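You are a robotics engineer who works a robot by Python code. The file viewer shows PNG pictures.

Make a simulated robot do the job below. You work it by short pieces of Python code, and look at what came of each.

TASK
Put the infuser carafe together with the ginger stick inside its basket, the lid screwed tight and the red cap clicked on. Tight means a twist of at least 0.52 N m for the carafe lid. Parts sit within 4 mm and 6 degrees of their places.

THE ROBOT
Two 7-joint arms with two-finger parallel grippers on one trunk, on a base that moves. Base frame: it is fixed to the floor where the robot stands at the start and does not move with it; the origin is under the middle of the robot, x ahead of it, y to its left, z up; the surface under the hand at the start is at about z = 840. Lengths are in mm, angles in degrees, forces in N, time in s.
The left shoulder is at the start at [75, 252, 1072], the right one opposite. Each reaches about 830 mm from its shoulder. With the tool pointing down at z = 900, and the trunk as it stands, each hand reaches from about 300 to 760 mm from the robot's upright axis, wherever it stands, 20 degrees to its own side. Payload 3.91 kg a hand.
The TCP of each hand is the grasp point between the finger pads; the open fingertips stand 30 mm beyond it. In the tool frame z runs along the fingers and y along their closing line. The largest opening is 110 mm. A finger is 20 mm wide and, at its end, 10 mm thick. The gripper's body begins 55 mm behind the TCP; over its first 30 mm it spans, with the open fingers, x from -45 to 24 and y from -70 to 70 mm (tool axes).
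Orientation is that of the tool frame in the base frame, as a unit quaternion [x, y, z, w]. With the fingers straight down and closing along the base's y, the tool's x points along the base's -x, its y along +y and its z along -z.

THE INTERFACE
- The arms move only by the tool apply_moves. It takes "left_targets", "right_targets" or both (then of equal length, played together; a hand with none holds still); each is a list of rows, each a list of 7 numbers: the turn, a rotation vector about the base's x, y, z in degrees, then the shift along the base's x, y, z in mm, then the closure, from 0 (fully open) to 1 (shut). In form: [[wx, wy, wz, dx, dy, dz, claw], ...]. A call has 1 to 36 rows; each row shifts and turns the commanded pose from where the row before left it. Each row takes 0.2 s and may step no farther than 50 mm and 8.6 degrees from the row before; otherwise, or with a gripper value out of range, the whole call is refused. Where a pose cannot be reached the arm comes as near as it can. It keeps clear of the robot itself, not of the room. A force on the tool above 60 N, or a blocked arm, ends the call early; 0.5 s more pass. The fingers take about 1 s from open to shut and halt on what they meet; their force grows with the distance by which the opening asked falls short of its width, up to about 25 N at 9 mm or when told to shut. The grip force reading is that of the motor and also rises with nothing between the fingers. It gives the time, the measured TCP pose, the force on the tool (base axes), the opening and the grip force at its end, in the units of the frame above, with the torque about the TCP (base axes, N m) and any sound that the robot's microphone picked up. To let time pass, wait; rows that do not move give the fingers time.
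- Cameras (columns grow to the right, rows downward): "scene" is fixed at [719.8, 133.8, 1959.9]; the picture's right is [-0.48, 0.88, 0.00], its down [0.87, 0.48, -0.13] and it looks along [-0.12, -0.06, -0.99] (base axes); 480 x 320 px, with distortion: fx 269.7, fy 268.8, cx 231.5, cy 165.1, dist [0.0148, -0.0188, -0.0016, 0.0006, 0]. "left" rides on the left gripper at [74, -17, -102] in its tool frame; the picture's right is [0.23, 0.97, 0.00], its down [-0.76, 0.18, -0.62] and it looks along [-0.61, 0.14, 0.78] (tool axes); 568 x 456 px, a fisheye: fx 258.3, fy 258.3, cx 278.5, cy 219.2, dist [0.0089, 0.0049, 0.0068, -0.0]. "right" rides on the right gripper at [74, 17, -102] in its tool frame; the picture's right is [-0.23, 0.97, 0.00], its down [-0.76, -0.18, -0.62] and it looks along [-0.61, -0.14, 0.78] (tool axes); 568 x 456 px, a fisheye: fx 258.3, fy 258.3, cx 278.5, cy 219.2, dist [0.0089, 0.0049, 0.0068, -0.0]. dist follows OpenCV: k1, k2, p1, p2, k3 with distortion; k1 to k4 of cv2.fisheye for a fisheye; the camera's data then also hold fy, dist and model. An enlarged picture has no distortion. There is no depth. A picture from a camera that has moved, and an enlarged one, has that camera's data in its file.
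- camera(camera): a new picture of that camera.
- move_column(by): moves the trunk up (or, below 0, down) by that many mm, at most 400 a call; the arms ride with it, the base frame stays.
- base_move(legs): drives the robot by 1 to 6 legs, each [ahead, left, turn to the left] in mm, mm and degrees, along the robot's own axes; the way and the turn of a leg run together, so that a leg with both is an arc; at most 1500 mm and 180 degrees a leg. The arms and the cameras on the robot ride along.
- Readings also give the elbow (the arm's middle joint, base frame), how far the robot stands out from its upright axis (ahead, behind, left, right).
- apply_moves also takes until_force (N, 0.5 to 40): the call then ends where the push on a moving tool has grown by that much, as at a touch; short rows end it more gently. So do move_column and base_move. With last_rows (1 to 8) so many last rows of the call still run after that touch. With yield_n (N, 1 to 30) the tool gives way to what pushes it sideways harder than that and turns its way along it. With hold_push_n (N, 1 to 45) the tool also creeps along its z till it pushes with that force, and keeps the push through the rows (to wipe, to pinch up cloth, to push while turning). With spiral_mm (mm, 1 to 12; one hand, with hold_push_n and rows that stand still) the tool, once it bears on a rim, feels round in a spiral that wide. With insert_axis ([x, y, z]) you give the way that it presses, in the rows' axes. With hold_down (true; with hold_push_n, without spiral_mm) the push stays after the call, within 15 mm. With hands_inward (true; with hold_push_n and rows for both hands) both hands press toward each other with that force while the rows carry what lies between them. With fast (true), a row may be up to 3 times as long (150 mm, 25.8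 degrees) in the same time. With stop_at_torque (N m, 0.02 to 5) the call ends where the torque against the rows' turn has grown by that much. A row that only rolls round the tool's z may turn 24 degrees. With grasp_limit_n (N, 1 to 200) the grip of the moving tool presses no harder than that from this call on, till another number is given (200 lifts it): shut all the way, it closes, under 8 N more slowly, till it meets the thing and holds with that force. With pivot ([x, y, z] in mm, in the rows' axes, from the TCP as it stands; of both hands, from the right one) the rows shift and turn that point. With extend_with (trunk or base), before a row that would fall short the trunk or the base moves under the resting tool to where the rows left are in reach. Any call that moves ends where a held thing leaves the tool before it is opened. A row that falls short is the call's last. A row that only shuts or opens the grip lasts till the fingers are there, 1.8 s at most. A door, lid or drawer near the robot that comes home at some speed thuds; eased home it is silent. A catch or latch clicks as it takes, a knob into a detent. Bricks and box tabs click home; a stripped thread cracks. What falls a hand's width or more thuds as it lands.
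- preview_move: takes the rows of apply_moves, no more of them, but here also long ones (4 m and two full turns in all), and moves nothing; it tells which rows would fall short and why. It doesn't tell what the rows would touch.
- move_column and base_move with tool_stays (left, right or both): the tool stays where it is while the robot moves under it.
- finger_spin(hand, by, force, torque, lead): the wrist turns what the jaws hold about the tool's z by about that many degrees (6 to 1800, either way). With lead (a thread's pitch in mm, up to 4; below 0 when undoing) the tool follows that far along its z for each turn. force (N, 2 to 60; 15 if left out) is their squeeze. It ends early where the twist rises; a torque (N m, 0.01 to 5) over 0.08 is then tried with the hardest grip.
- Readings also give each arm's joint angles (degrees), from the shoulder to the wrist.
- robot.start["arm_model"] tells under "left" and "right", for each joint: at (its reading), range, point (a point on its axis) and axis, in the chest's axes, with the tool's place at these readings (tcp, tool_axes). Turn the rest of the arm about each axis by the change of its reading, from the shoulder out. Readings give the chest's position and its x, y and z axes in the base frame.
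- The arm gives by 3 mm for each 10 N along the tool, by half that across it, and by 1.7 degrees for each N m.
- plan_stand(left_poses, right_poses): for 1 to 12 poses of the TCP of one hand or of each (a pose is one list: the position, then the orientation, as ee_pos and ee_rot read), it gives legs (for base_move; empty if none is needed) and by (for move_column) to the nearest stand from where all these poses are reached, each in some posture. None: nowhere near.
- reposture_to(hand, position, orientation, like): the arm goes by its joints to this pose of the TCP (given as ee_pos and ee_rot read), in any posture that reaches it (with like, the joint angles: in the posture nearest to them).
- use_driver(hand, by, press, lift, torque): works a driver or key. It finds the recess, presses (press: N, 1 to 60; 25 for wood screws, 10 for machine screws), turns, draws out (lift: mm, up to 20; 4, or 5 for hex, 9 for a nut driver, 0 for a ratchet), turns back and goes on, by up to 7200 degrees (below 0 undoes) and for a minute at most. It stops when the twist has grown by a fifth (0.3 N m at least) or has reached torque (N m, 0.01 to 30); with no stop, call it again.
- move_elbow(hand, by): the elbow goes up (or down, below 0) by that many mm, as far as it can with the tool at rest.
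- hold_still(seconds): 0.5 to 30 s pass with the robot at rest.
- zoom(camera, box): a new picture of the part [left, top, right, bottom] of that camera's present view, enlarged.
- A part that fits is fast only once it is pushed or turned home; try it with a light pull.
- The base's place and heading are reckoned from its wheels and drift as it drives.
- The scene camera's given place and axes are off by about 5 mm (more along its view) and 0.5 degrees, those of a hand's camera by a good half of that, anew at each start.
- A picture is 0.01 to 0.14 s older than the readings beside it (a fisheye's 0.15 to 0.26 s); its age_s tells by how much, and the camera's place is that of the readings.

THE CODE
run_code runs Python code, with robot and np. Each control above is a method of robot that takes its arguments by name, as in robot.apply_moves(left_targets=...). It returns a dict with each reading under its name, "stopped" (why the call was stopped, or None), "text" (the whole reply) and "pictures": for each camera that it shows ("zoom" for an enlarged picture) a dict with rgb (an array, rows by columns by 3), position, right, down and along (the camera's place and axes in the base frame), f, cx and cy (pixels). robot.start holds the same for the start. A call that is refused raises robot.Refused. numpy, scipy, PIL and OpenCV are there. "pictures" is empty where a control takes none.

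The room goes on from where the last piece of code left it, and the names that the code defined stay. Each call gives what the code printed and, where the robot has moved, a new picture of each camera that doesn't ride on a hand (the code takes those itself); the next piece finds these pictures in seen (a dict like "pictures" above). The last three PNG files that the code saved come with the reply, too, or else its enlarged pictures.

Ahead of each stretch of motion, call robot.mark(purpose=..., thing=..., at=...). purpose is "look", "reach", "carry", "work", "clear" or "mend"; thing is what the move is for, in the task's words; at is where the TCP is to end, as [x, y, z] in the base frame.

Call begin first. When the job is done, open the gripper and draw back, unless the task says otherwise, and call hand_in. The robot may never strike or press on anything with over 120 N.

Request:
begin()

```text
The code runs in /workdir/runs/start0.
time_s: 0.0
left_ee_pos: [407.0, 230.2, 1212.6]
left_ee_rot: [0.0, 1.0, 0.0, -0.002]
left_force: [-0.3, 0.3, -0.6]
left_torque: [-0.03, 0.02, -0.05]
left_grip_width: 109.9
left_finger_force: 0.1
left_joint angles: [165.6, 43.5, -88.8, 97.2, 128.4, -115.2, 63.0]
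left_elbow: [264.8, 458.0, 1252.2]
right_ee_pos: [361.3, -52.6, 1246.3]
right_ee_rot: [0.0, 1.0, 0.0, 0.0]
right_force: [0.3, -0.6, -0.8]
right_torque: [-0.03, 0.0, 0.02]
right_grip_width: 110.0
right_finger_force: 0.2
right_joint angles: [161.4, 16.8, -73.2, 87.5, -49.0, 115.2, -93.8]
right_elbow: [319.3, -320.3, 1286.1]
trunk travel left (down, up): [-336.0, 179.0]
robot x, y, heading: [1.0, -1.6, 0.1]
stands out: [457.0, 309.0, 527.0, 392.0]
chest position: [57.9, -0.5, 1082.8]
chest axes: [[0.8515, 0.0, -0.5244], [0.0, 1.0, 0.0], [0.5244, 0.0, 0.8515]]
at 0 s; pictures: scene
```

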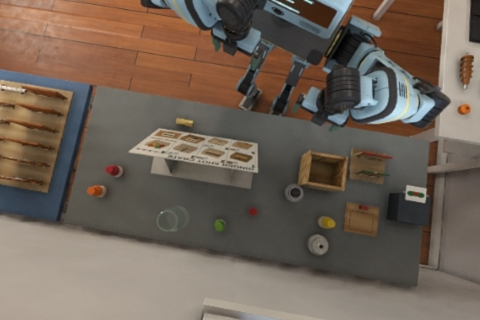

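```python
from PIL import Image
import json
print(robot.start.keys())
print(robot.start['arm_model'])
def save(p,name,scale=1):
    im=Image.fromarray(np.asarray(p['rgb']).astype(np.uint8))
    if scale!=1: im=im.resize((int(im.width*scale),int(im.height*scale)),Image.LANCZOS)
    im.save(name)
r=robot.zoom(camera='scene',box=[260,130,440,270]); z1=r['pictures']['zoom']; save(z1,'z1.png'); print({k:v for k,v in z1.items() if k!='rgb'}, z1['rgb'].shape)
r=robot.zoom(camera='scene',box=[70,105,280,250]); z2=r['pictures']['zoom']; save(z2,'z2.png')
r=robot.camera(camera='scene'); s0=r['pictures']['scene']; save(s0,'s0.png',2.5); print({k:v for k,v in s0.items() if k!='rgb'})
```

```text
dict_keys(['stopped', 'text', 'time_s', 'left_ee_pos', 'left_ee_rot', 'left_force', 'left_torque', 'left_grip_width', 'left_finger_force', 'left_joint angles', 'left_elbow', 'right_ee_pos', 'right_ee_rot', 'right_force', 'right_torque', 'right_grip_width', 'right_finger_force', 'right_joint angles', 'right_elbow', 'trunk travel left (down, up)', 'robot x, y, heading', 'stands out', 'chest position', 'chest axes', 'pictures', 'arm_model'])
{'left': {'at': [165.56, 43.53, -88.77, 97.18, 128.42, -115.17, 63.0], 'range': [[-66.0, 170.0], [-23.0, 147.0], [-147.0, 147.0], [2.0, 144.0], [-164.0, 164.0], [-115.0, 115.0], [-172.0, 172.0]], 'point': [[20.0, 182.0, 0.0], [20.0, 252.0, 0.0], [38.1, 320.8, 70.1], [84.7, 459.5, 253.8], [103.2, 398.1, 334.2], [129.7, 229.9, 455.2], [158.5, 229.8, 408.3]], 'axis': [[0.0, -1.0, 0.0], [-0.9684, 0.0, 0.2494], [-0.1808, -0.6887, -0.7021], [0.9719, -0.0156, -0.235], [-0.1272, 0.8052, -0.5792], [-0.7593, -0.4547, -0.4655], [-0.5236, 0.002, 0.852]], 'slides': [False, False, False, False, False, False, False], 'tcp': [229.2, 229.5, 293.3], 'tool_axes': [[-0.852, -0.0009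, -0.5236], [0.0003, 1.0, -0.0021], [0.5236, -0.002, -0.852]]}, 'right': {'at': [161.4, 16.81, -73.21, 87.5, -48.97, 115.16, -93.83], 'range': [[-66.0, 170.0], [-23.0, 147.0], [-147.0, 147.0], [2.0, 144.0], [-164.0, 164.0], [-115.0, 115.0], [-172.0, 172.0]], 'point': [[20.0, -182.0, 0.0], [20.0, -252.0, 0.0], [50.5, -280.9, 90.6], [116.0, -320.8, 312.6], [108.5, -241.9, 378.0], [72.6, -53.3, 460.3], [101.5, -53.2, 413.5]], 'axis': [[0.0, -1.0, 0.0], [0.9478, 0.0, -0.319], [0.3053, -0.2892, 0.9073], [-0.934, -0.2766, 0.2262], [-0.172, 0.9029, 0.3939], [-0.8494, 0.0666, -0.5236], [0.5248, 0.0004, -0.8512]], 'slides': [False, False, False, False, False, False, False], 'tcp': [172.3, -53.2, 298.6], 'tool_axes': [[-0.8512, -0.0001, -0.5248], [-0.0003, 1.0, 0.0003], [0.5248, 0.0004, -0.8512]]}}
{'position': array([ 719.8,  133.8, 1959.9]), 'right': array([-0.48  ,  0.8773,  0.    ]), 'down': array([ 0.8694,  0.4757, -0.1336]), 'along': array([-0.1172, -0.0641, -0.991 ]), 'f': 613.0, 'cx': -29.2, 'cy': 79.9, 'age_s': 0.104} (320, 480, 3)
{'position': array([ 719.8,  133.8, 1959.9]), 'right': array([-0.48  ,  0.8773,  0.    ]), 'down': array([ 0.8694,  0.4757, -0.1336]), 'along': array([-0.1172, -0.0641, -0.991 ]), 'f': 269.7, 'cx': 231.5, 'cy': 165.1, 'fy': 268.8, 'dist': array([ 0.0148, -0.0188, -0.0016,  0.0006,  0.    ]), 'model': 'radial', 'age_s': 0.104}
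at 0 s; pictures: z1.png, z2.png, s0.png
```

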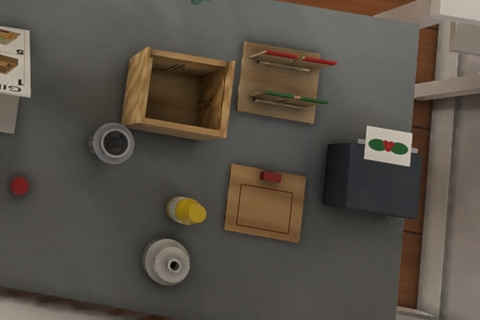

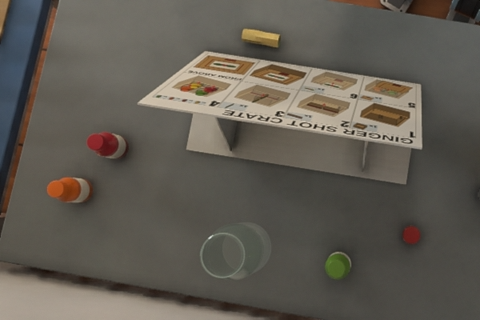

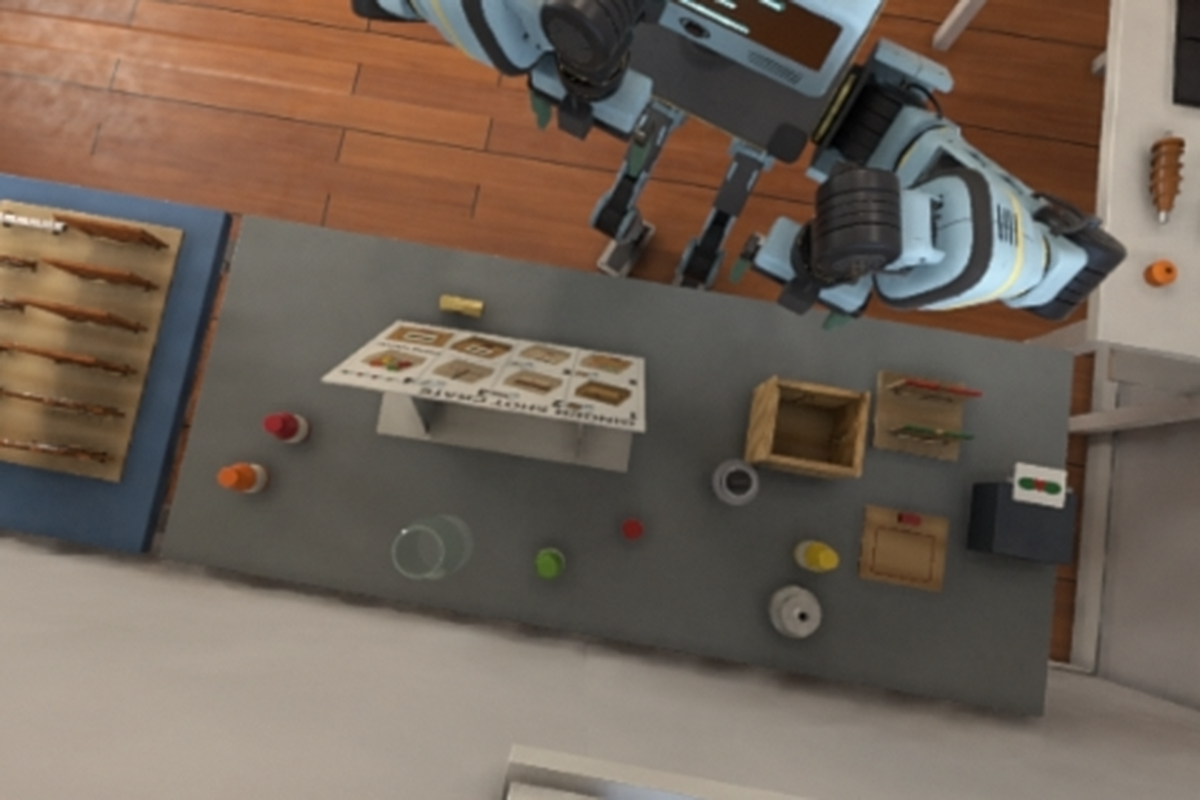

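```python
r=robot.camera(camera='left'); l0=r['pictures']['left']; save(l0,'l0.png',2)
r=robot.camera(camera='right'); r0=r['pictures']['right']; save(r0,'r0.png',2)
print({k:v for k,v in r0.items() if k!='rgb'})
```

```text
{'position': array([ 286.9,  -36.6, 1348.5]), 'right': array([2.275e-01, 9.738e-01, 6.000e-04]), 'down': array([ 0.7619, -0.1785,  0.6227]), 'along': array([ 0.6065, -0.1412, -0.7825]), 'f': 258.3, 'cx': 278.5, 'cy': 219.2, 'fy': 258.3, 'dist': array([ 0.0089,  0.0049,  0.0068, -0.    ]), 'model': 'fisheye', 'age_s': 0.181}
at 0 s; pictures: l0.png, r0.png
```

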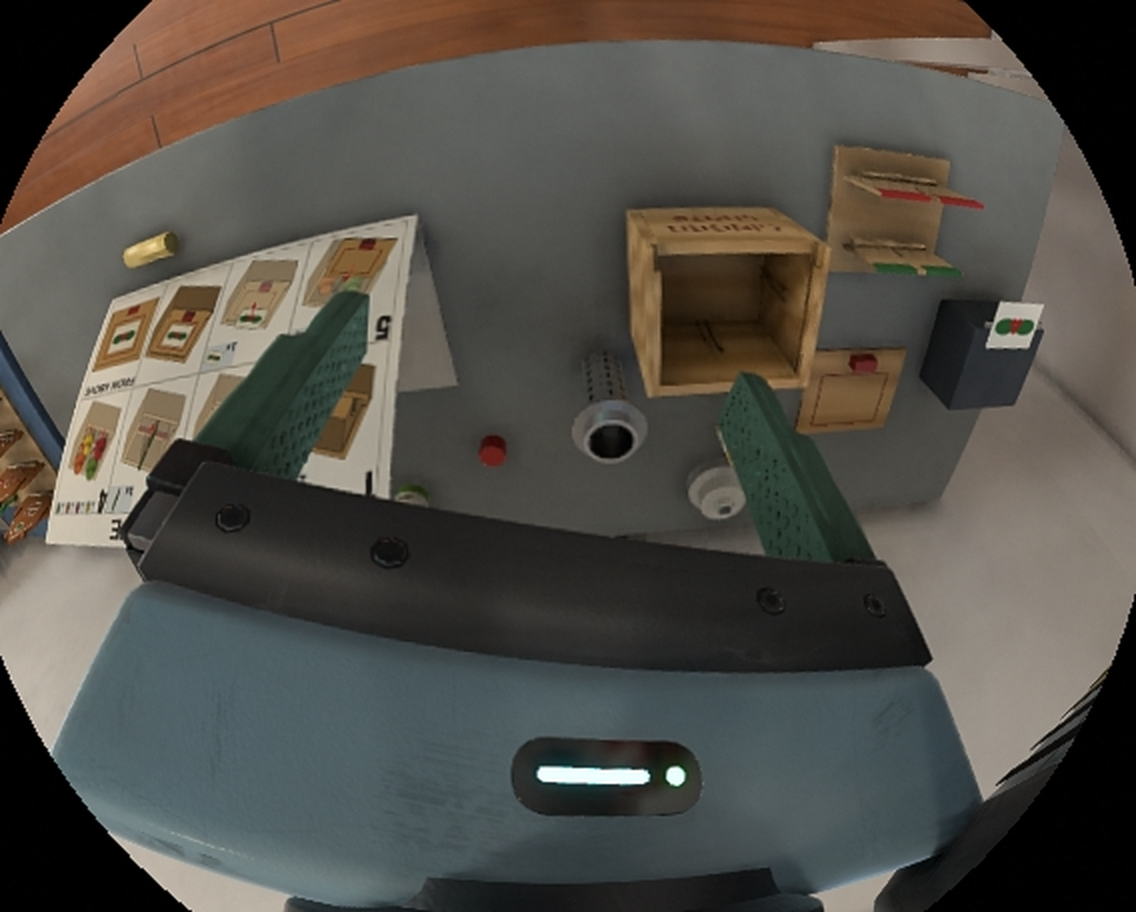

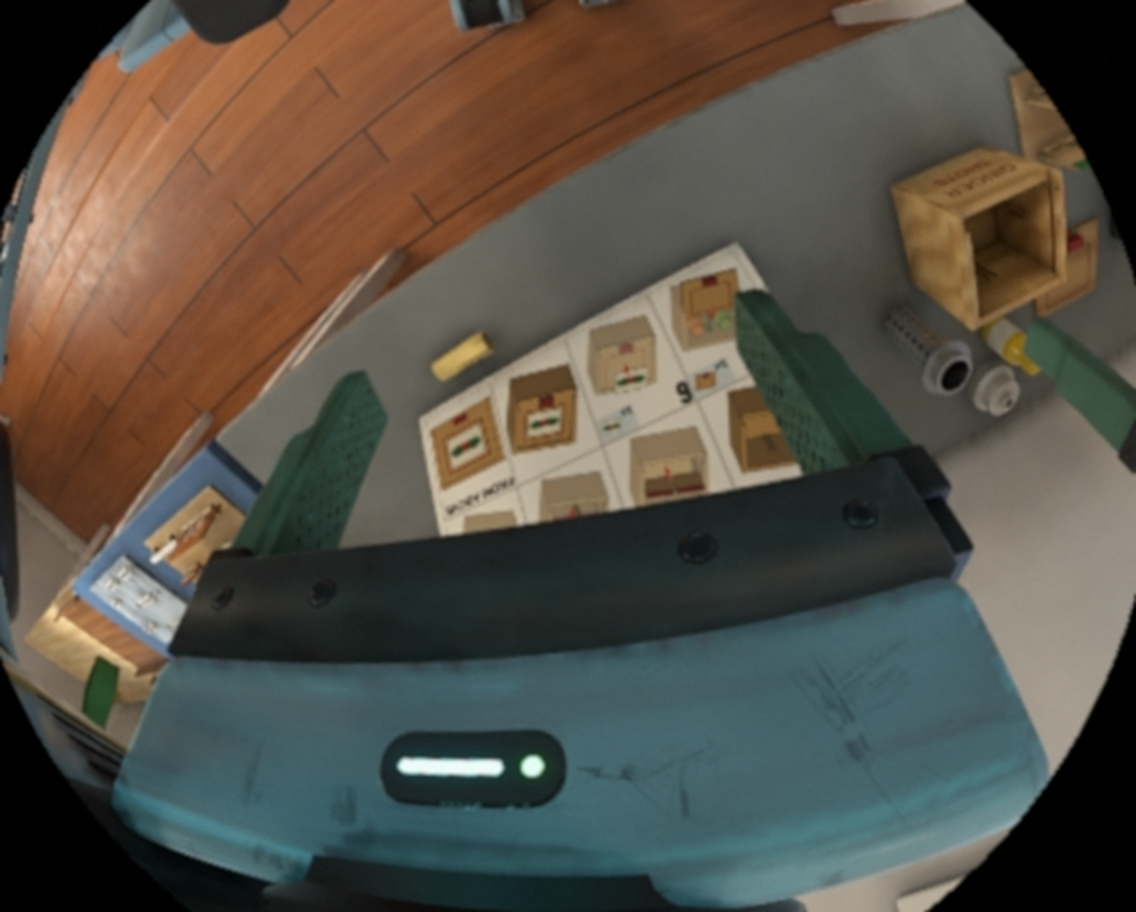

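```python
import cv2
from scipy.spatial.transform import Rotation as Rot
def ray(p,u,v):
    f=p['f']; fy=p.get('fy',f)
    K=np.array([[f,0,p['cx']],[0,fy,p['cy']],[0,0,1]],float)
    pt=np.array([[[u,v]]],float)
    m=p.get('model')
    if m=='fisheye': xy=cv2.fisheye.undistortPoints(pt,K,np.array(p['dist'],float))[0,0]
    elif m is not None and 'dist' in p: xy=cv2.undistortPoints(pt,K,np.array(p['dist'],float))[0,0]
    else: xy=np.array([(u-p['cx'])/f,(v-p['cy'])/fy])
    d=np.array(p['right'])*xy[0]+np.array(p['down'])*xy[1]+np.array(p['along'])
    return np.array(p['position'],float),d/np.linalg.norm(d)
def onz(p,u,v,z):
    o,d=ray(p,u,v); return o+d*(z-o[2])/d[2]
def proj(p,P):
    P=np.atleast_2d(np.array(P,float))-np.array(p['position'])
    C=np.stack([P@np.array(p['right']),P@np.array(p['down']),P@np.array(p['along'])],1)
    f=p['f']; fy=p.get('fy',f)
    K=np.array([[f,0,p['cx']],[0,fy,p['cy']],[0,0,1]],float)
    m=p.get('model')
    if m=='fisheye': return cv2.fisheye.projectPoints(C[None],np.zeros(3),np.zeros(3),K,np.array(p['dist'],float))[0][0]
    elif m is not None and 'dist' in p: return cv2.projectPoints(C,np.zeros(3),np.zeros(3),K,np.array(p['dist'],float))[0][:,0]
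    return np.stack([C[:,0]/C[:,2]*f+p['cx'],C[:,1]/C[:,2]*fy+p['cy']],1)
def tri(obs):
    A=np.zeros((3,3));b=np.zeros(3);rs=[]
    for p,u,v in obs:
        o,d=ray(p,u,v);M=np.eye(3)-np.outer(d,d);A+=M;b+=M@o;rs.append((o,M))
    X=np.linalg.solve(A,b)
    return X,[float(np.linalg.norm(M@(X-o))) for o,M in rs]
def zoom(cam,cx,cy,w):
    asp=320/480 if cam=='scene' else 456/568
    h=w*asp
    return robot.zoom(camera=cam,box=[cx-w/2,cy-h/2,cx+w/2,cy+h/2])['pictures']['zoom']
def montage(ps,name,scale=1.5,cols=2):
    ims=[Image.fromarray(np.asarray(p['rgb'] if isinstance(p,dict) else p).astype(np.uint8)) for p in ps]
    ims=[i.resize((int(i.width*scale),int(i.height*scale)),Image.LANCZOS) for i in ims]
    W=max(i.width for i in ims);H=max(i.height for i in ims)
    rows=(len(ims)+cols-1)//cols
    M=Image.new('RGB',(W*cols,H*rows))
    for k,i in enumerate(ims): M.paste(i,((k%cols)*W,(k//cols)*H))
    M.save(name)
np.set_printoptions(precision=2,suppress=True)
Z={}
Z['s_car']=zoom('scene',173,218,60)
Z['s_bas']=zoom('scene',294,193,60)
Z['s_lid']=zoom('scene',318,244,60)
Z['s_cap']=zoom('scene',253,211,60)
Z['s_gin']=zoom('scene',184,122,60)
save(Z['s_car'],'a.png',2)
montage([Z['s_bas'],Z['s_lid'],Z['s_cap'],Z['s_gin']],'b.png',1.5)
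Z['l_bas']=zoom('left',304,204,95)
Z['l_lid']=zoom('left',358,246,70)
Z['l_cap']=zoom('left',246,225,70)
Z['l_gin']=zoom('left',75,125,70)
montage([Z['l_bas'],Z['l_lid'],Z['l_cap'],Z['l_gin']],'c.png',1)
for k in Z: print(k,Z[k]['rgb'].shape,{a:b for a,b in Z[k].items() if a!='rgb'})
for n,(u,v) in dict(car=(180,216),bas=(292,192),lid=(318,244),cap=(253,211),gin=(184,122),t1=(97,86),t2=(64,222),t3=(417,286),t4=(428,139)).items(): print(n,onz(s0,u,v,840))
```

```text
s_car (320, 480, 3) {'position': array([ 719.8,  133.8, 1959.9]), 'right': array([-0.48,  0.88,  0.  ]), 'down': array([ 0.87,  0.48, -0.13]), 'along': array([-0.12, -0.06, -0.99]), 'f': 2148.6, 'cx': 706.1, 'cy': -263.1, 'age_s': 0.104}
s_bas (320, 480, 3) {'position': array([ 719.8,  133.8, 1959.9]), 'right': array([-0.48,  0.88,  0.  ]), 'down': array([ 0.87,  0.48, -0.13]), 'along': array([-0.12, -0.06, -0.99]), 'f': 2148.6, 'cx': -257.2, 'cy': -63.1, 'age_s': 0.104}
s_lid (320, 480, 3) {'position': array([ 719.8,  133.8, 1959.9]), 'right': array([-0.48,  0.88,  0.  ]), 'down': array([ 0.87,  0.48, -0.13]), 'along': array([-0.12, -0.06, -0.99]), 'f': 2148.6, 'cx': -447.7, 'cy': -470.3, 'age_s': 0.104}
s_cap (320, 480, 3) {'position': array([ 719.8,  133.8, 1959.9]), 'right': array([-0.48,  0.88,  0.  ]), 'down': array([ 0.87,  0.48, -0.13]), 'along': array([-0.12, -0.06, -0.99]), 'f': 2148.6, 'cx': 68.9, 'cy': -207.4, 'age_s': 0.104}
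s_gin (320, 480, 3) {'position': array([ 719.8,  133.8, 1959.9]), 'right': array([-0.48,  0.88,  0.  ]), 'down': array([ 0.87,  0.48, -0.13]), 'along': array([-0.12, -0.06, -0.99]), 'f': 2153.0, 'cx': 619.0, 'cy': 504.1, 'age_s': 0.104}
l_bas (568, 568, 3) {'position': array([ 332.9,  212.1, 1314.8]), 'right': array([-0.23,  0.97, -0.  ]), 'down': array([0.76, 0.18, 0.62]), 'along': array([ 0.61,  0.14, -0.78]), 'f': 1492.0, 'cx': 129.0, 'cy': 375.9, 'age_s': 0.177}
l_lid (568, 568, 3) {'position': array([ 332.9,  212.1, 1314.8]), 'right': array([-0.23,  0.97, -0.  ]), 'down': array([0.76, 0.18, 0.62]), 'along': array([ 0.61,  0.14, -0.78]), 'f': 1847.7, 'cx': -321.9, 'cy': 75.7, 'age_s': 0.177}
l_cap (568, 568, 3) {'position': array([ 332.9,  212.1, 1314.8]), 'right': array([-0.23,  0.97, -0.  ]), 'down': array([0.76, 0.18, 0.62]), 'along': array([ 0.61,  0.14, -0.78]), 'f': 2040.3, 'cx': 547.8, 'cy': 236.7, 'age_s': 0.177}
l_gin (568, 568, 3) {'position': array([ 332.9,  212.1, 1314.8]), 'right': array([-0.23,  0.97, -0.  ]), 'down': array([0.76, 0.18, 0.62]), 'along': array([ 0.61,  0.14, -0.78]), 'f': 865.7, 'cx': 1241.4, 'cy': 734.3, 'age_s': 0.177}
car [873.16 -22.14 840.  ]
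bas [566.2  334.65 840.  ]
lid [702.63 521.11 840.  ]
cap [712.12 229.98 840.  ]
gin [ 521.25 -206.49  840.  ]
t1 [ 563.26 -618.8   840.  ]
t2 [1120.77 -423.78  840.  ]
t3 [660.96 935.77 840.  ]
t4 [ 91.45 736.96 840.  ]
at 0 s; pictures: a.png, b.png, c.png
```

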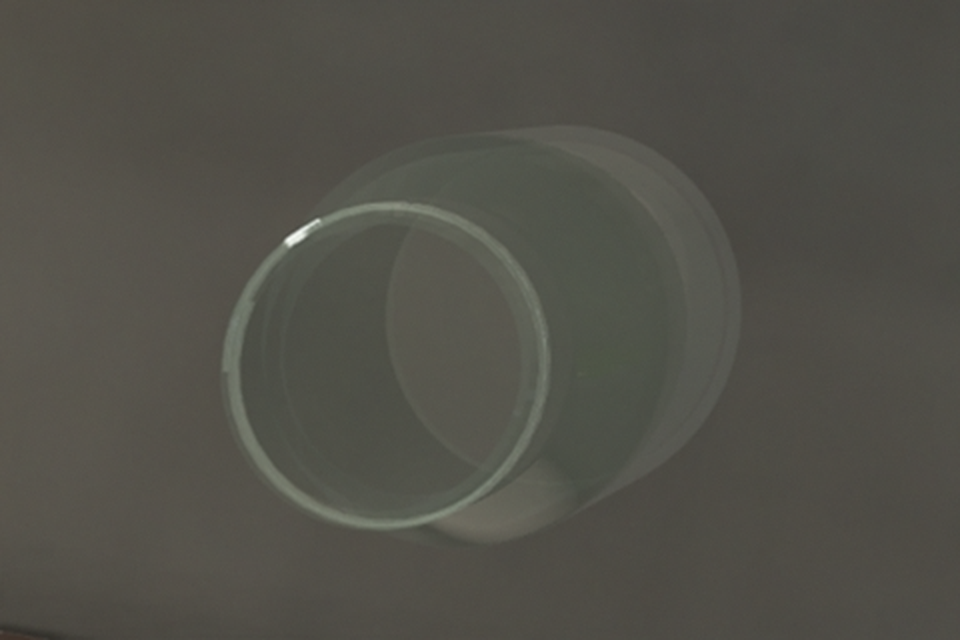

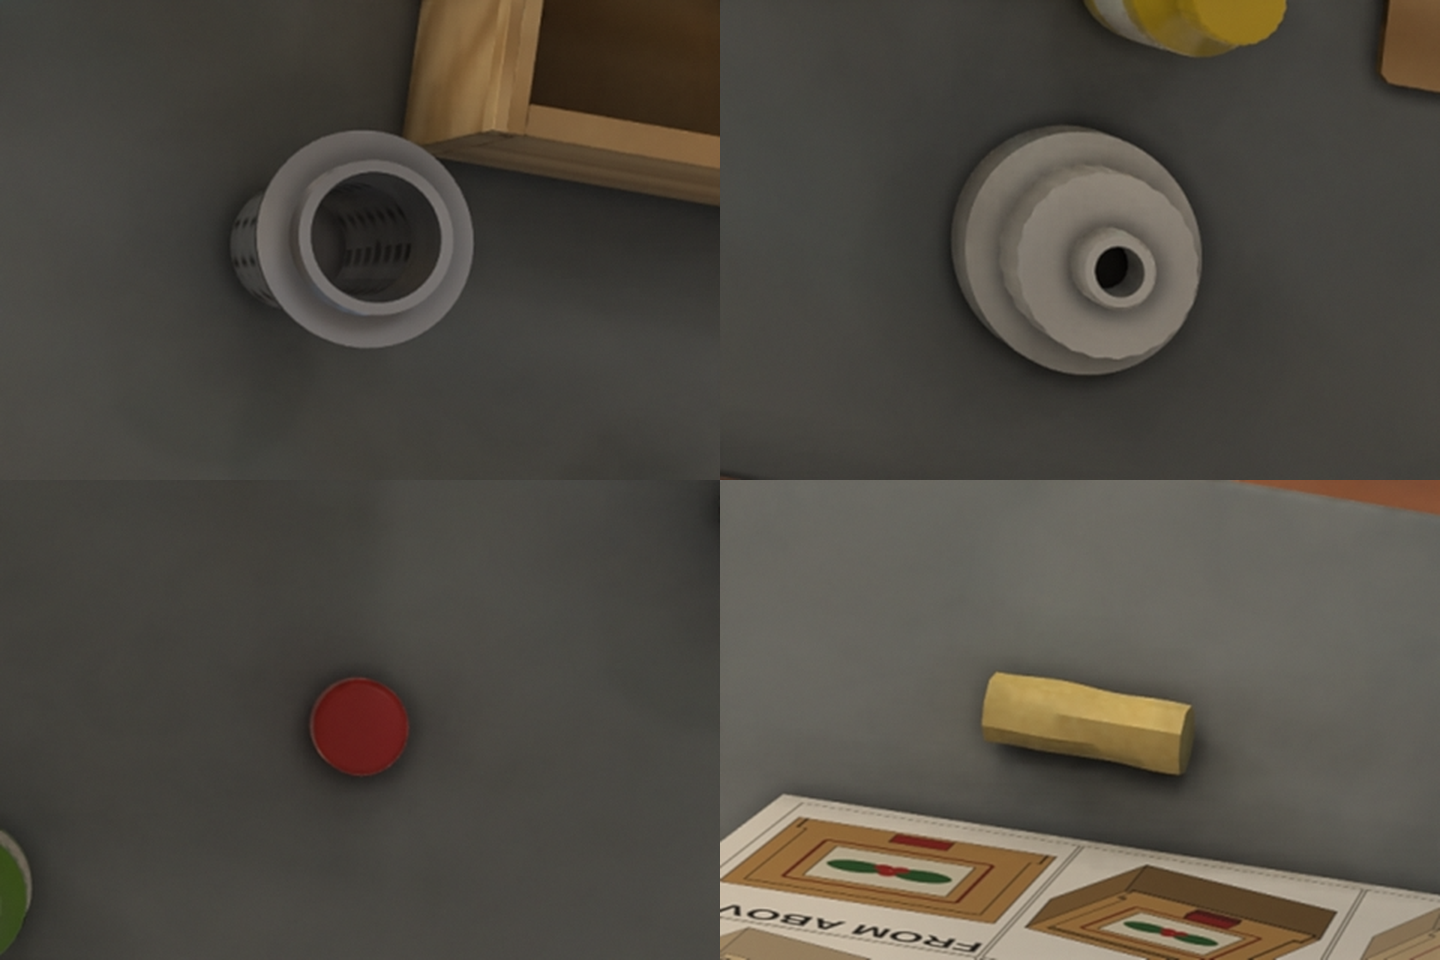

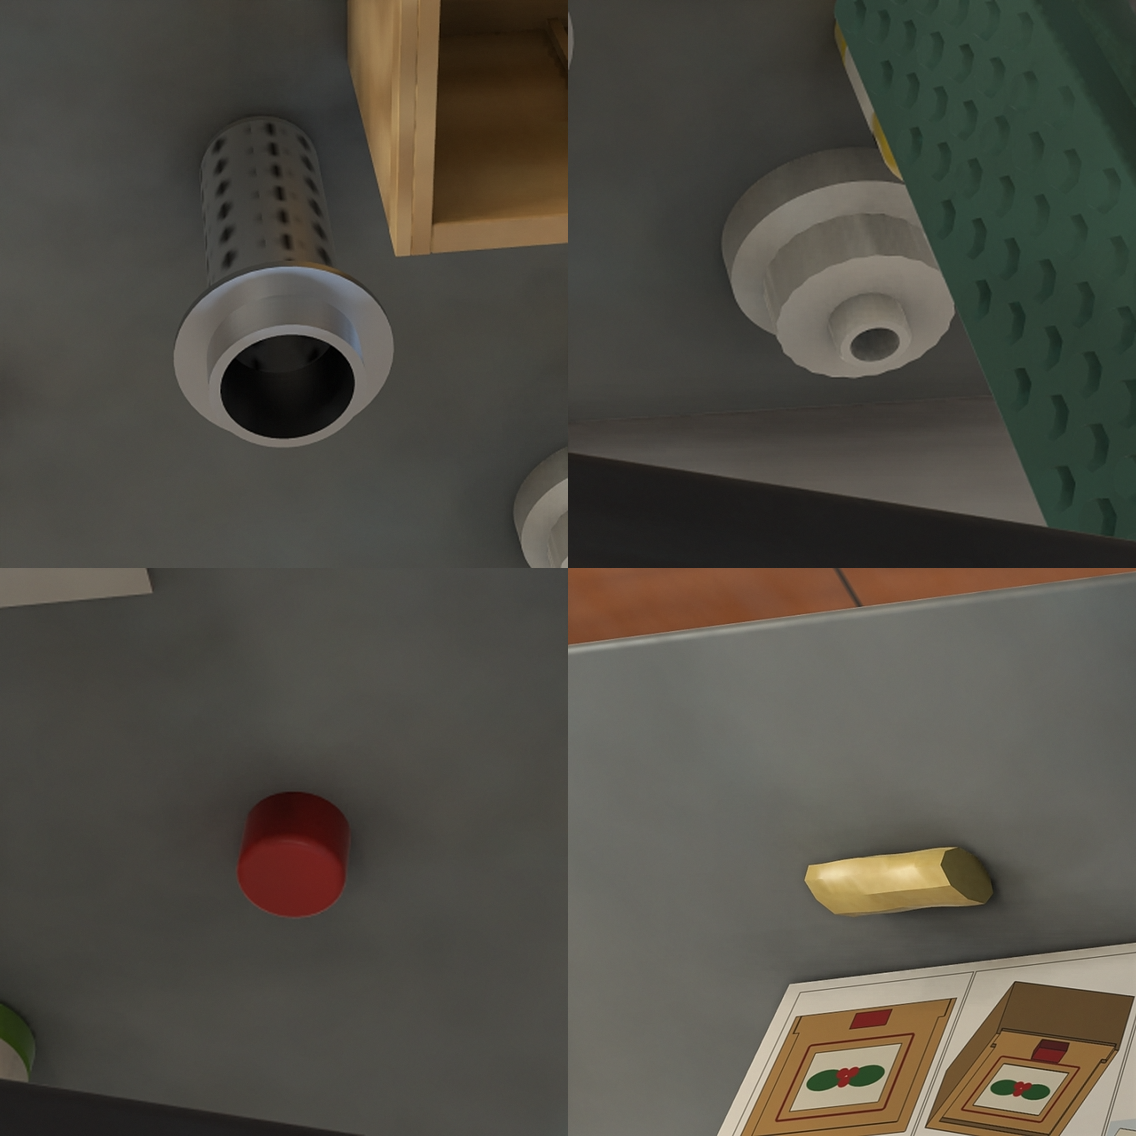

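```python
TH=np.radians(19.25); U=np.array([np.cos(TH),np.sin(TH),0]); V=np.array([-np.sin(TH),np.cos(TH),0]); EZ=np.array([0,0,1.])
def uv(P): P=np.array(P,float); return np.array([P@U,P@V,P[2]])
def xy(u,v,z): return U*u+V*v+EZ*z
def show(n,obs):
    X,e=tri(obs); print(n,X,'uv',uv(X),np.round(e,1)); return X
show('basket top',[(Z['s_bas'],376/1.5,237/1.5),(Z['l_bas'],287.5,386),(r0,954/2,375/2)])
show('basket top',[(Z['s_bas'],376/1.5,237/1.5),(Z['l_bas'],287.5,386)])
show('lid spout',[(Z['s_lid'],(1120-720)/1.5,271/1.5),(Z['l_lid'],875-568,344.5)])
show('cap top',[(Z['s_cap'],361/1.5,(727-480)/1.5),(Z['l_cap'],292,878-568)])
show('ginger end',[(Z['s_gin'],(1187-720)/1.5,(739-480)/1.5),(Z['l_gin'],967-568,876-568)])
show('sign bl',[(s0,397/2.5,321/2.5),(l0,113/2,298/2),(r0,418/2,417/2)])
show('sign br',[(s0,645/2.5,358/2.5),(l0,417/2,214/2),(r0,738/2,242/2)])
show('sign tl',[(s0,321/2.5,380/2.5),(l0,47/2,543/2)])
show('sign base back r',[(s0,627/2.5,471/2.5),(l0,457/2,385/2)])
show('crate back l top',[(s0,760/2.5,460/2.5),(l0,660/2,396/2)])
Z['s_sign']=zoom('scene',195,160,150); save(Z['s_sign'],'a.png',2.5)
Z['s_rob']=zoom('scene',290,70,210); save(Z['s_rob'],'b.png',2.5)
Z['s_wall']=zoom('scene',250,250,210); save(Z['s_wall'],'c.png',2.5)
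```

```text
basket top [585.52 317.67 977.41] uv [657.52 106.87 977.41] [5.4 1.6 5.8]
basket top [582.85 318.82 983.22] uv [655.37 108.84 983.22] [1.8 1.8]
lid spout [707.43 509.   908.49] uv [835.69 247.31 908.49] [3.7 3.7]
cap top [714.41 227.66 876.98] uv [749.52 -20.6  876.98] [0.5 0.5]
ginger end [ 517.34 -158.57  868.57] uv [ 436.14 -320.26  868.57] [3.9 3.9]
sign bl [ 601.21 -281.01  852.04] uv [ 474.95 -463.51  852.04] [2.7 4.5 2.3]
sign br [461.03 112.19 863.56] uv [472.24 -46.08 863.56] [5.1 3.6 5.8]
sign tl [ 742.77 -227.59 1109.58] uv [ 626.21 -459.75 1109.58] [3.7 3.7]
sign base back r [636.44 176.5  864.58] uv [659.05 -43.2  864.58] [0.9 0.9]
crate back l top [536.3  340.12 973.14] uv [618.45 144.29 973.14] [4.2 4.2]
at 0 s; pictures: a.png, b.png, c.png
```

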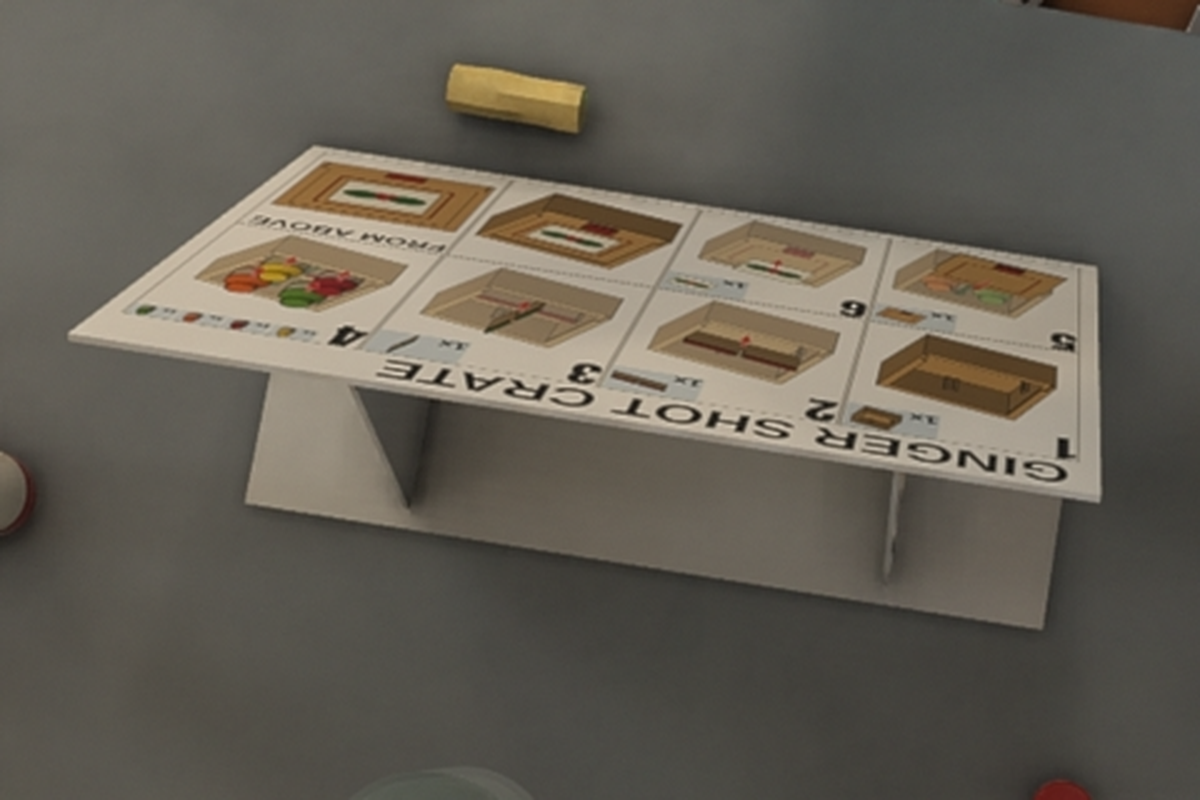

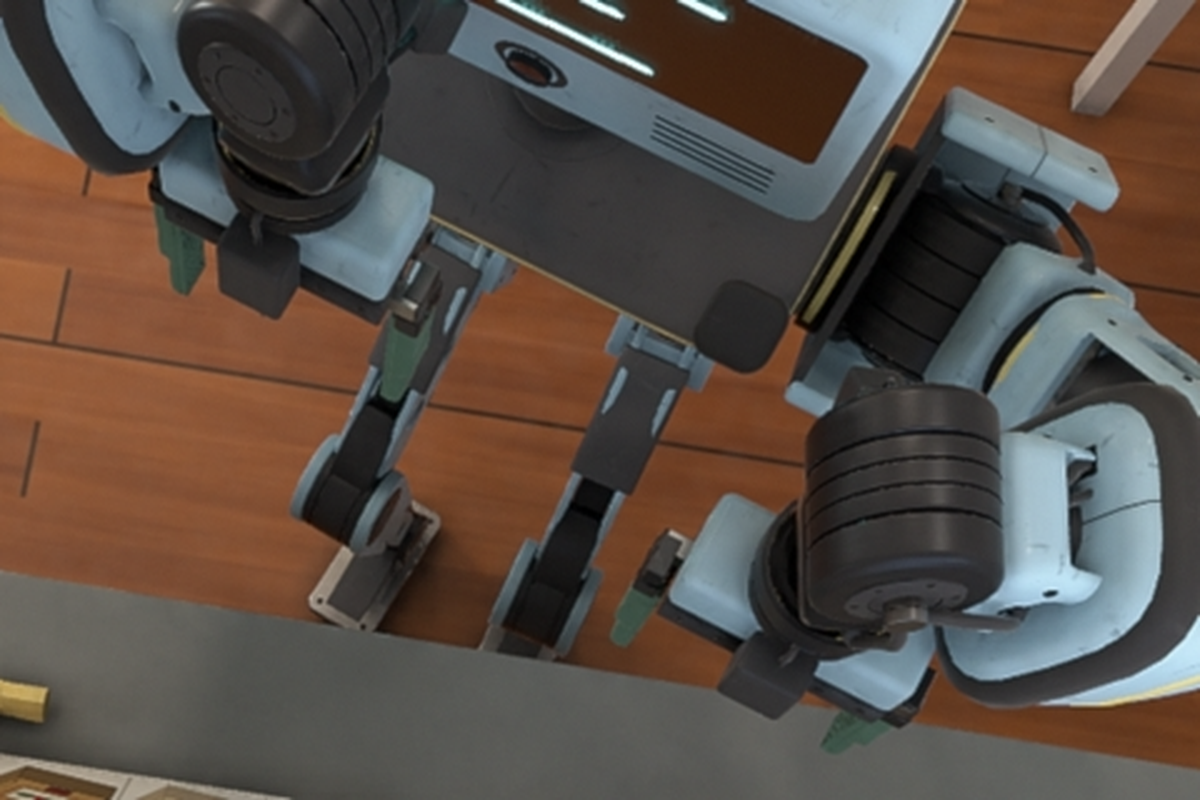

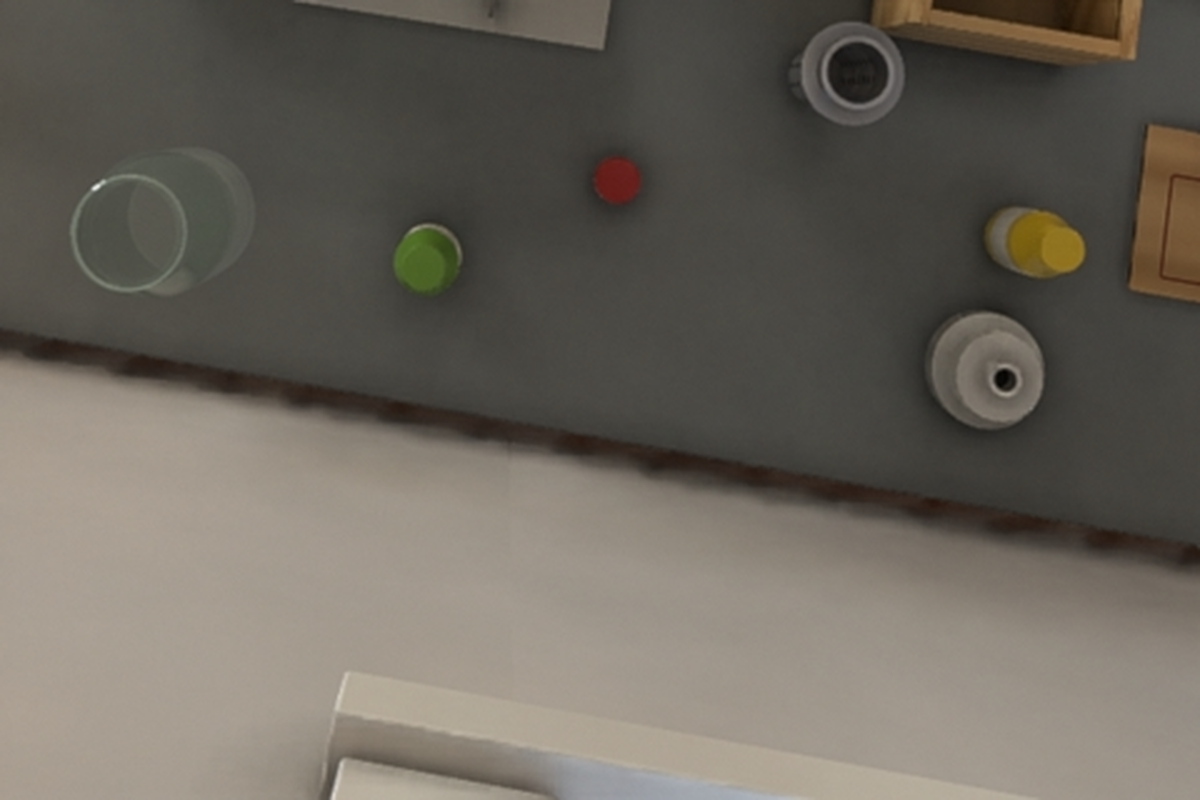

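```python
def Rdown(yaw):  # tool down, yaw about z (deg) relative to base
    return Rot.from_euler('z',yaw,degrees=True)*Rot.from_quat([0,1,0,0])
def pose(P,R): return [float(x) for x in P]+[float(x) for x in R.as_quat()]
for name,kw in dict(
  lid=dict(left_poses=[pose(xy(836,250,890),Rdown(19))]),
  car=dict(left_poses=[pose(xy(815,-305,1060),Rdown(19))]),
  car_r=dict(right_poses=[pose(xy(815,-305,1060),Rdown(19))]),
  car_hi=dict(left_poses=[pose(xy(815,-305,1200),Rdown(19))]),
  bas=dict(left_poses=[pose(xy(655,110,985),Rdown(19))]),
  cap=dict(left_poses=[pose(xy(750,-20,875),Rdown(19))]),
  ).items():
    try:
        r=robot.plan_stand(**kw); print(name,r['text'])
    except Exception as e: print(name,'ERR',e)
r=robot.preview_move(left_targets=[[0,0,0]+list(xy(836,250,890)-np.array(robot.start['left_ee_pos']))+[0]]); print(r)
r=robot.preview_move(left_targets=[[0,0,0]+list(xy(655,110,985)-np.array(robot.start['left_ee_pos']))+[0]]); print(r)
# wall
p=Z['s_wall']
for u_,v_ in [(0,358),(1200,570)]: print('wall foot',uv(onz(p,u_/2.5,v_/2.5,0)))
for u_,v_ in [(0,328),(1200,540)]: print('table back',uv(onz(p,u_/2.5,v_/2.5,845)))
for u_,v_ in [(347,672),(335,712),(340,760)]:
    o,d=ray(p,u_/2.5,v_/2.5); print([uv(o+d*(uw-o@U)/(d@U)) for uw in (950,1000,1100)])
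```

```text
lid legs: [[150.0, 75.0, 0.0]]
by: 0.0
car legs: [[225.0, -150.0, 0.0], [0.0, 0.0, -30.0]]
by: 0.0
car_r legs: [[225.0, 0.0, 0.0], [0.0, 0.0, 30.0]]
by: 0.0
car_hi legs: [[300.0, -225.0, 0.0], [0.0, 0.0, -15.0]]
by: 100.0
bas legs: []
by: 0.0
cap legs: [[150.0, 0.0, 0.0]]
by: 0.0
{'stopped': None, 'text': 'left hand would fall short: row 1 (row 1: the arm is stretched; short by 56.0 mm and 0.0 degrees; no clear posture reaches the last pose from here; it does with the base 100.0 mm ahead and 0.0 to the left; it does with the tool turned by [21.0, -21.0, 0.0] degrees about the base axes; with extend_with the robot looks for a place from which the rows are in reach)', 'left hand would fall short': 'row 1 (row 1: the arm is stretched; short by 56.0 mm and 0.0 degrees; no clear posture reaches the last pose from here; it does with the base 100.0 mm ahead and 0.0 to the left; it does with the tool turned by [21.0, -21.0, 0.0] degrees about the base axes; with extend_with the robot looks for a place from which the rows are in reach)', 'pictures': {}}
{'stopped': None, 'text': 'every row is in reach', 'every row is in reach': '', 'pictures': {}}
wall foot [1111.31 -668.7     0.  ]
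wall foot [1117.34  825.01    0.  ]
table back [ 924.  -432.5  845. ]
table back [927.8 419.4 845. ]
[array([ 950.  , -133.71, 1307.27]), array([1000.  , -138.72, 1163.09]), array([1100.  , -148.76,  874.74])]
[array([ 950.  , -134.16, 1349.66]), array([1000.  , -139.28, 1214.85]), array([1100.  , -149.52,  945.23])]
[array([ 950.  , -128.09, 1390.72]), array([1000.  , -131.86, 1264.98]), array([1100.  , -139.41, 1013.49])]
at 0 s; pictures: scene
```

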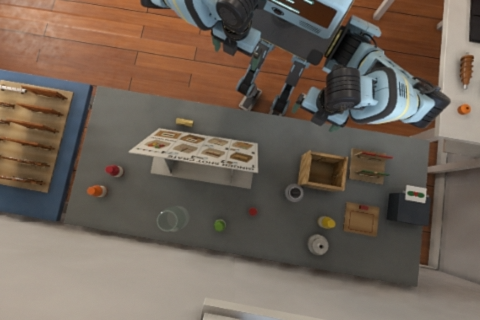

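```python
def enh(p,lo=0.5,hi=99.5):
    a=np.asarray(p['rgb'] if isinstance(p,dict) else p).astype(float)
    l,h=np.percentile(a,[lo,hi]); return np.clip((a-l)/(h-l)*255,0,255).astype(np.uint8)
Z['s_car2']=zoom('scene',173,219,45)
Image.fromarray(enh(Z['s_car2'],1,99)).resize((1440,960),Image.BICUBIC).save('a.png')
Z['r_knee']=zoom('right',270,40,160); save(Z['r_knee'],'b.png',1.5)
Z['r_bas']=zoom('right',480,175,100); Z['r_gin']=zoom('right',231,180,70)
montage([Z['r_bas'],Z['r_gin']],'c.png',1.25)
p=Z['s_rob']
for n,(a,b) in dict(rtoe=(340,622),rheel=(425,510),lfoot=(515,650)).items(): print(n,onz(p,a/2.5,b/2.5,10))
for n,(a,b) in dict(rknee=(345,495),lknee=(545,600),chestcorner=(740,330),headcam=(530,62)).items(): print(n,[onz(p,a/2.5,b/2.5,z) for z in (300,400,500,1100,1200,1300)])
```

```text
Traceback (most recent call last):
  File "code6", line 7, in <module>
    Z['r_knee']=zoom('right',270,40,160); save(Z['r_knee'],'b.png',1.5)
                ~~~~^^^^^^^^^^^^^^^^^^^^
  File "code3", line 34, in zoom
    return robot.zoom(camera=cam,box=[cx-w/2,cy-h/2,cx+w/2,cy+h/2])['pictures']['zoom']
           ~~~~~~~~~~^^^^^^^^^^^^^^^^^^^^^^^^^^^^^^^^^^^^^^^^^^^^^^
Refused: -24.225352112676063 is not a number from 0 to 456
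at 0 s; pictures: a.png
```

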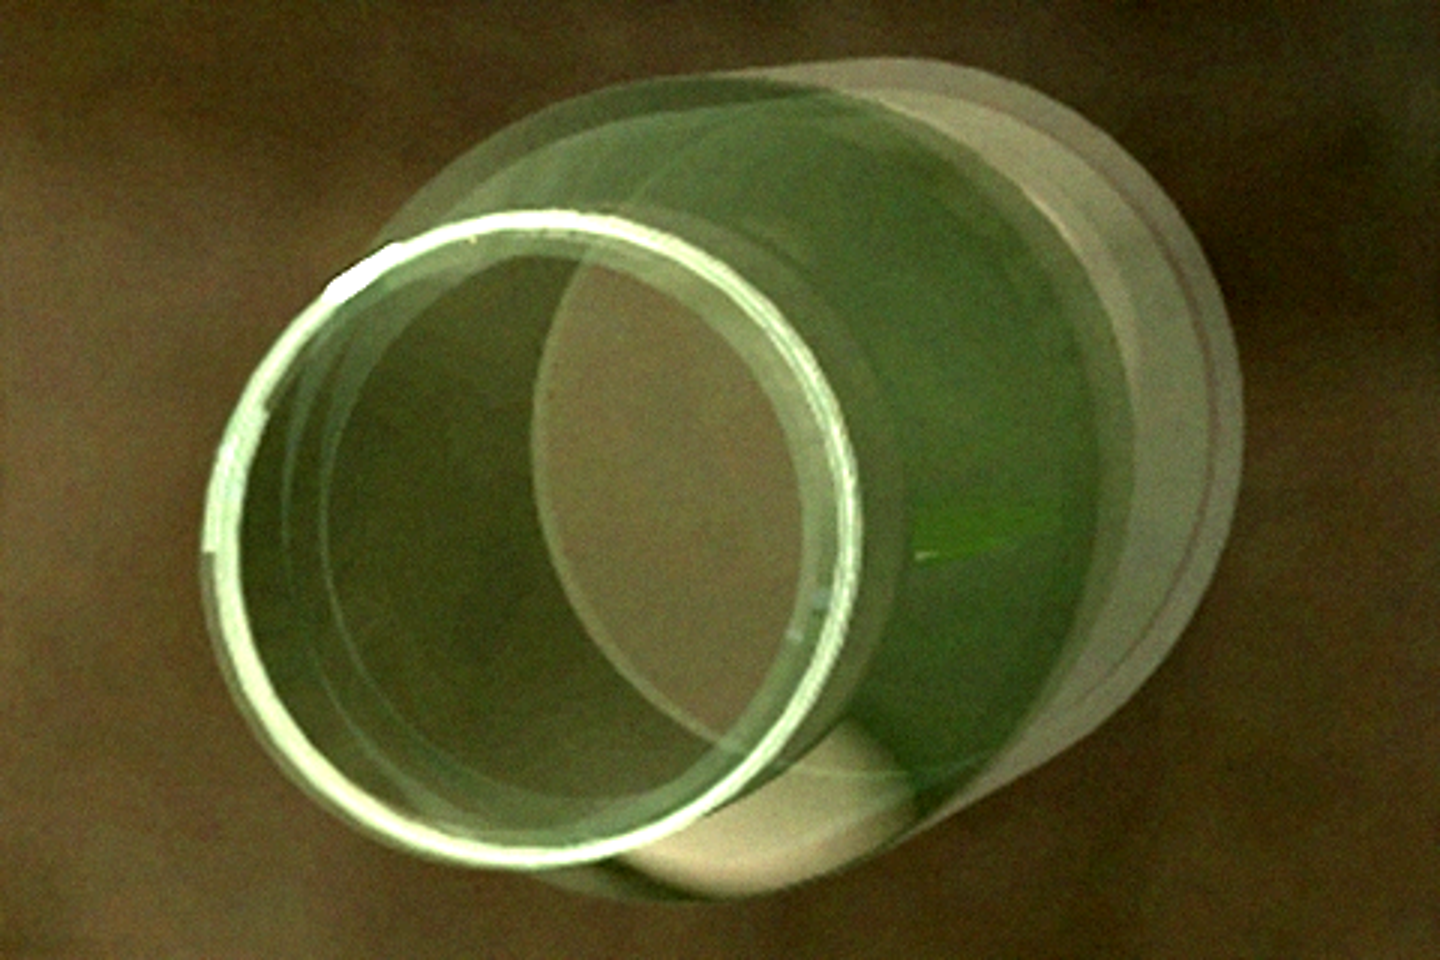

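```python
from scipy.optimize import least_squares
def zoom(cam,cx,cy,w):
    W,H=(480,320) if cam=='scene' else (568,456)
    h=w*(320/480) if cam=='scene' else w
    cx=float(np.clip(cx,w/2,W-w/2)); cy=float(np.clip(cy,h/2,H-h/2))
    return robot.zoom(camera=cam,box=[cx-w/2,cy-h/2,cx+w/2,cy+h/2])['pictures']['zoom']
def circ_at(p,pts,z):
    Q=np.array([onz(p,a,b,z)[:2] for a,b in pts])
    A=np.c_[2*Q,np.ones(len(Q))]; s=np.linalg.lstsq(A,(Q**2).sum(1),rcond=None)[0]
    return s[:2],np.sqrt(s[2]+s[0]**2+s[1]**2)
p=Z['s_car2']
base=np.array([(900,58),(1243,420),(1130,160),(1150,680),(532,440),(590,250),(620,665),(880,777)])/3
rim=np.array([(550,209),(862,530),(530,868),(204,545),(325,292),(770,305),(770,760),(300,775)])/3
bulge=np.array([(720,76),(1135,450),(700,903),(450,172),(1020,180),(1030,730),(560,880)])/3
ledge=np.array([(325,500),(560,255),(803,530),(560,798),(400,722),(740,335)])/3
cb,rb=circ_at(p,base,848); print('base',cb,uv([*cb,848]),2*rb)
for n,pts in dict(rim=rim,bulge=bulge,ledge=ledge).items():
    zs=np.arange(850,1100,1.); d=[np.linalg.norm(circ_at(p,pts,z)[0]-cb) for z in zs]; z=zs[np.argmin(d)]
    print(n,z,min(d),circ_at(p,pts,z))
Z['r_knee']=zoom('right',270,80,160); save(Z['r_knee'],'b.png',1.5)
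Z['r_bas']=zoom('right',480,175,100); Z['r_gin']=zoom('right',231,180,70)
montage([Z['r_bas'],Z['r_gin']],'c.png',1.25)
p=Z['s_rob']
for n,(a,b) in dict(rtoe=(340,622),rheel=(425,510),lfoot=(515,650)).items(): print(n,onz(p,a/2.5,b/2.5,10))
for n,(a,b) in dict(rknee=(345,495),lknee=(545,600),chestcorner=(740,330),headcam=(530,62)).items(): print(n,[onz(p,a/2.5,b/2.5,z) for z in (300,400,500,1100,1200,1300)])
for n,(a,b) in dict(red=(294,428),orange=(250,478),green=(551,561),yellow=(810,555)).items(): print(n,uv(onz(s0,a/2.5,b/2.5,850)))
```

```text
base [879.53 -24.45] [ 822.29 -313.05  848.  ] 90.07543929006141
rim 1041.0 0.6895868145497863 (array([879.96, -23.91]), np.float64(34.09125291707844))
bulge 951.0 0.7478823347724167 (array([880.03, -23.89]), np.float64(47.314530982192245))
ledge 1027.0 0.34787275074660945 (array([879.71, -24.15]), np.float64(26.895874691235793))
rtoe [  71.19 -111.83   10.  ]
rheel [-118.58  -86.11   10.  ]
lfoot [ -5.28 107.19  10.  ]
rknee [array([  33.79, -141.03,  300.  ]), array([  75.12, -124.47,  400.  ]), array([ 116.44, -107.92,  500.  ]), array([ 364.42,   -8.57, 1100.  ]), array([ 405.74,    7.98, 1200.  ]), array([ 447.07,   24.54, 1300.  ])]
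lknee [array([ 35.  , 113.88, 300.  ]), array([ 76.26, 115.08, 400.  ]), array([117.51, 116.28, 500.  ]), array([ 365.04,  123.48, 1100.  ]), array([ 406.3 ,  124.68, 1200.  ]), array([ 447.56,  125.88, 1300.  ])]
chestcorner [array([-358.77,  162.3 ,  300.  ]), array([-293.79,  160.58,  400.  ]), array([-228.81,  158.87,  500.  ]), array([ 161.06,  148.56, 1100.  ]), array([ 226.03,  146.85, 1200.  ]), array([ 291.01,  145.13, 1300.  ])]
headcam [array([-541.65, -203.68,  300.  ]), array([-465.66, -183.35,  400.  ]), array([-389.66, -163.02,  500.  ]), array([  66.31,  -41.03, 1100.  ]), array([ 142.31,  -20.7 , 1200.  ]), array([ 218.3 ,   -0.37, 1300.  ])]
red [ 678.78 -595.86  850.  ]
orange [ 771.42 -648.73  850.  ]
green [ 822.35 -139.98  850.  ]
yellow [744.32 270.34 850.  ]
at 0 s; pictures: b.png, c.png
```

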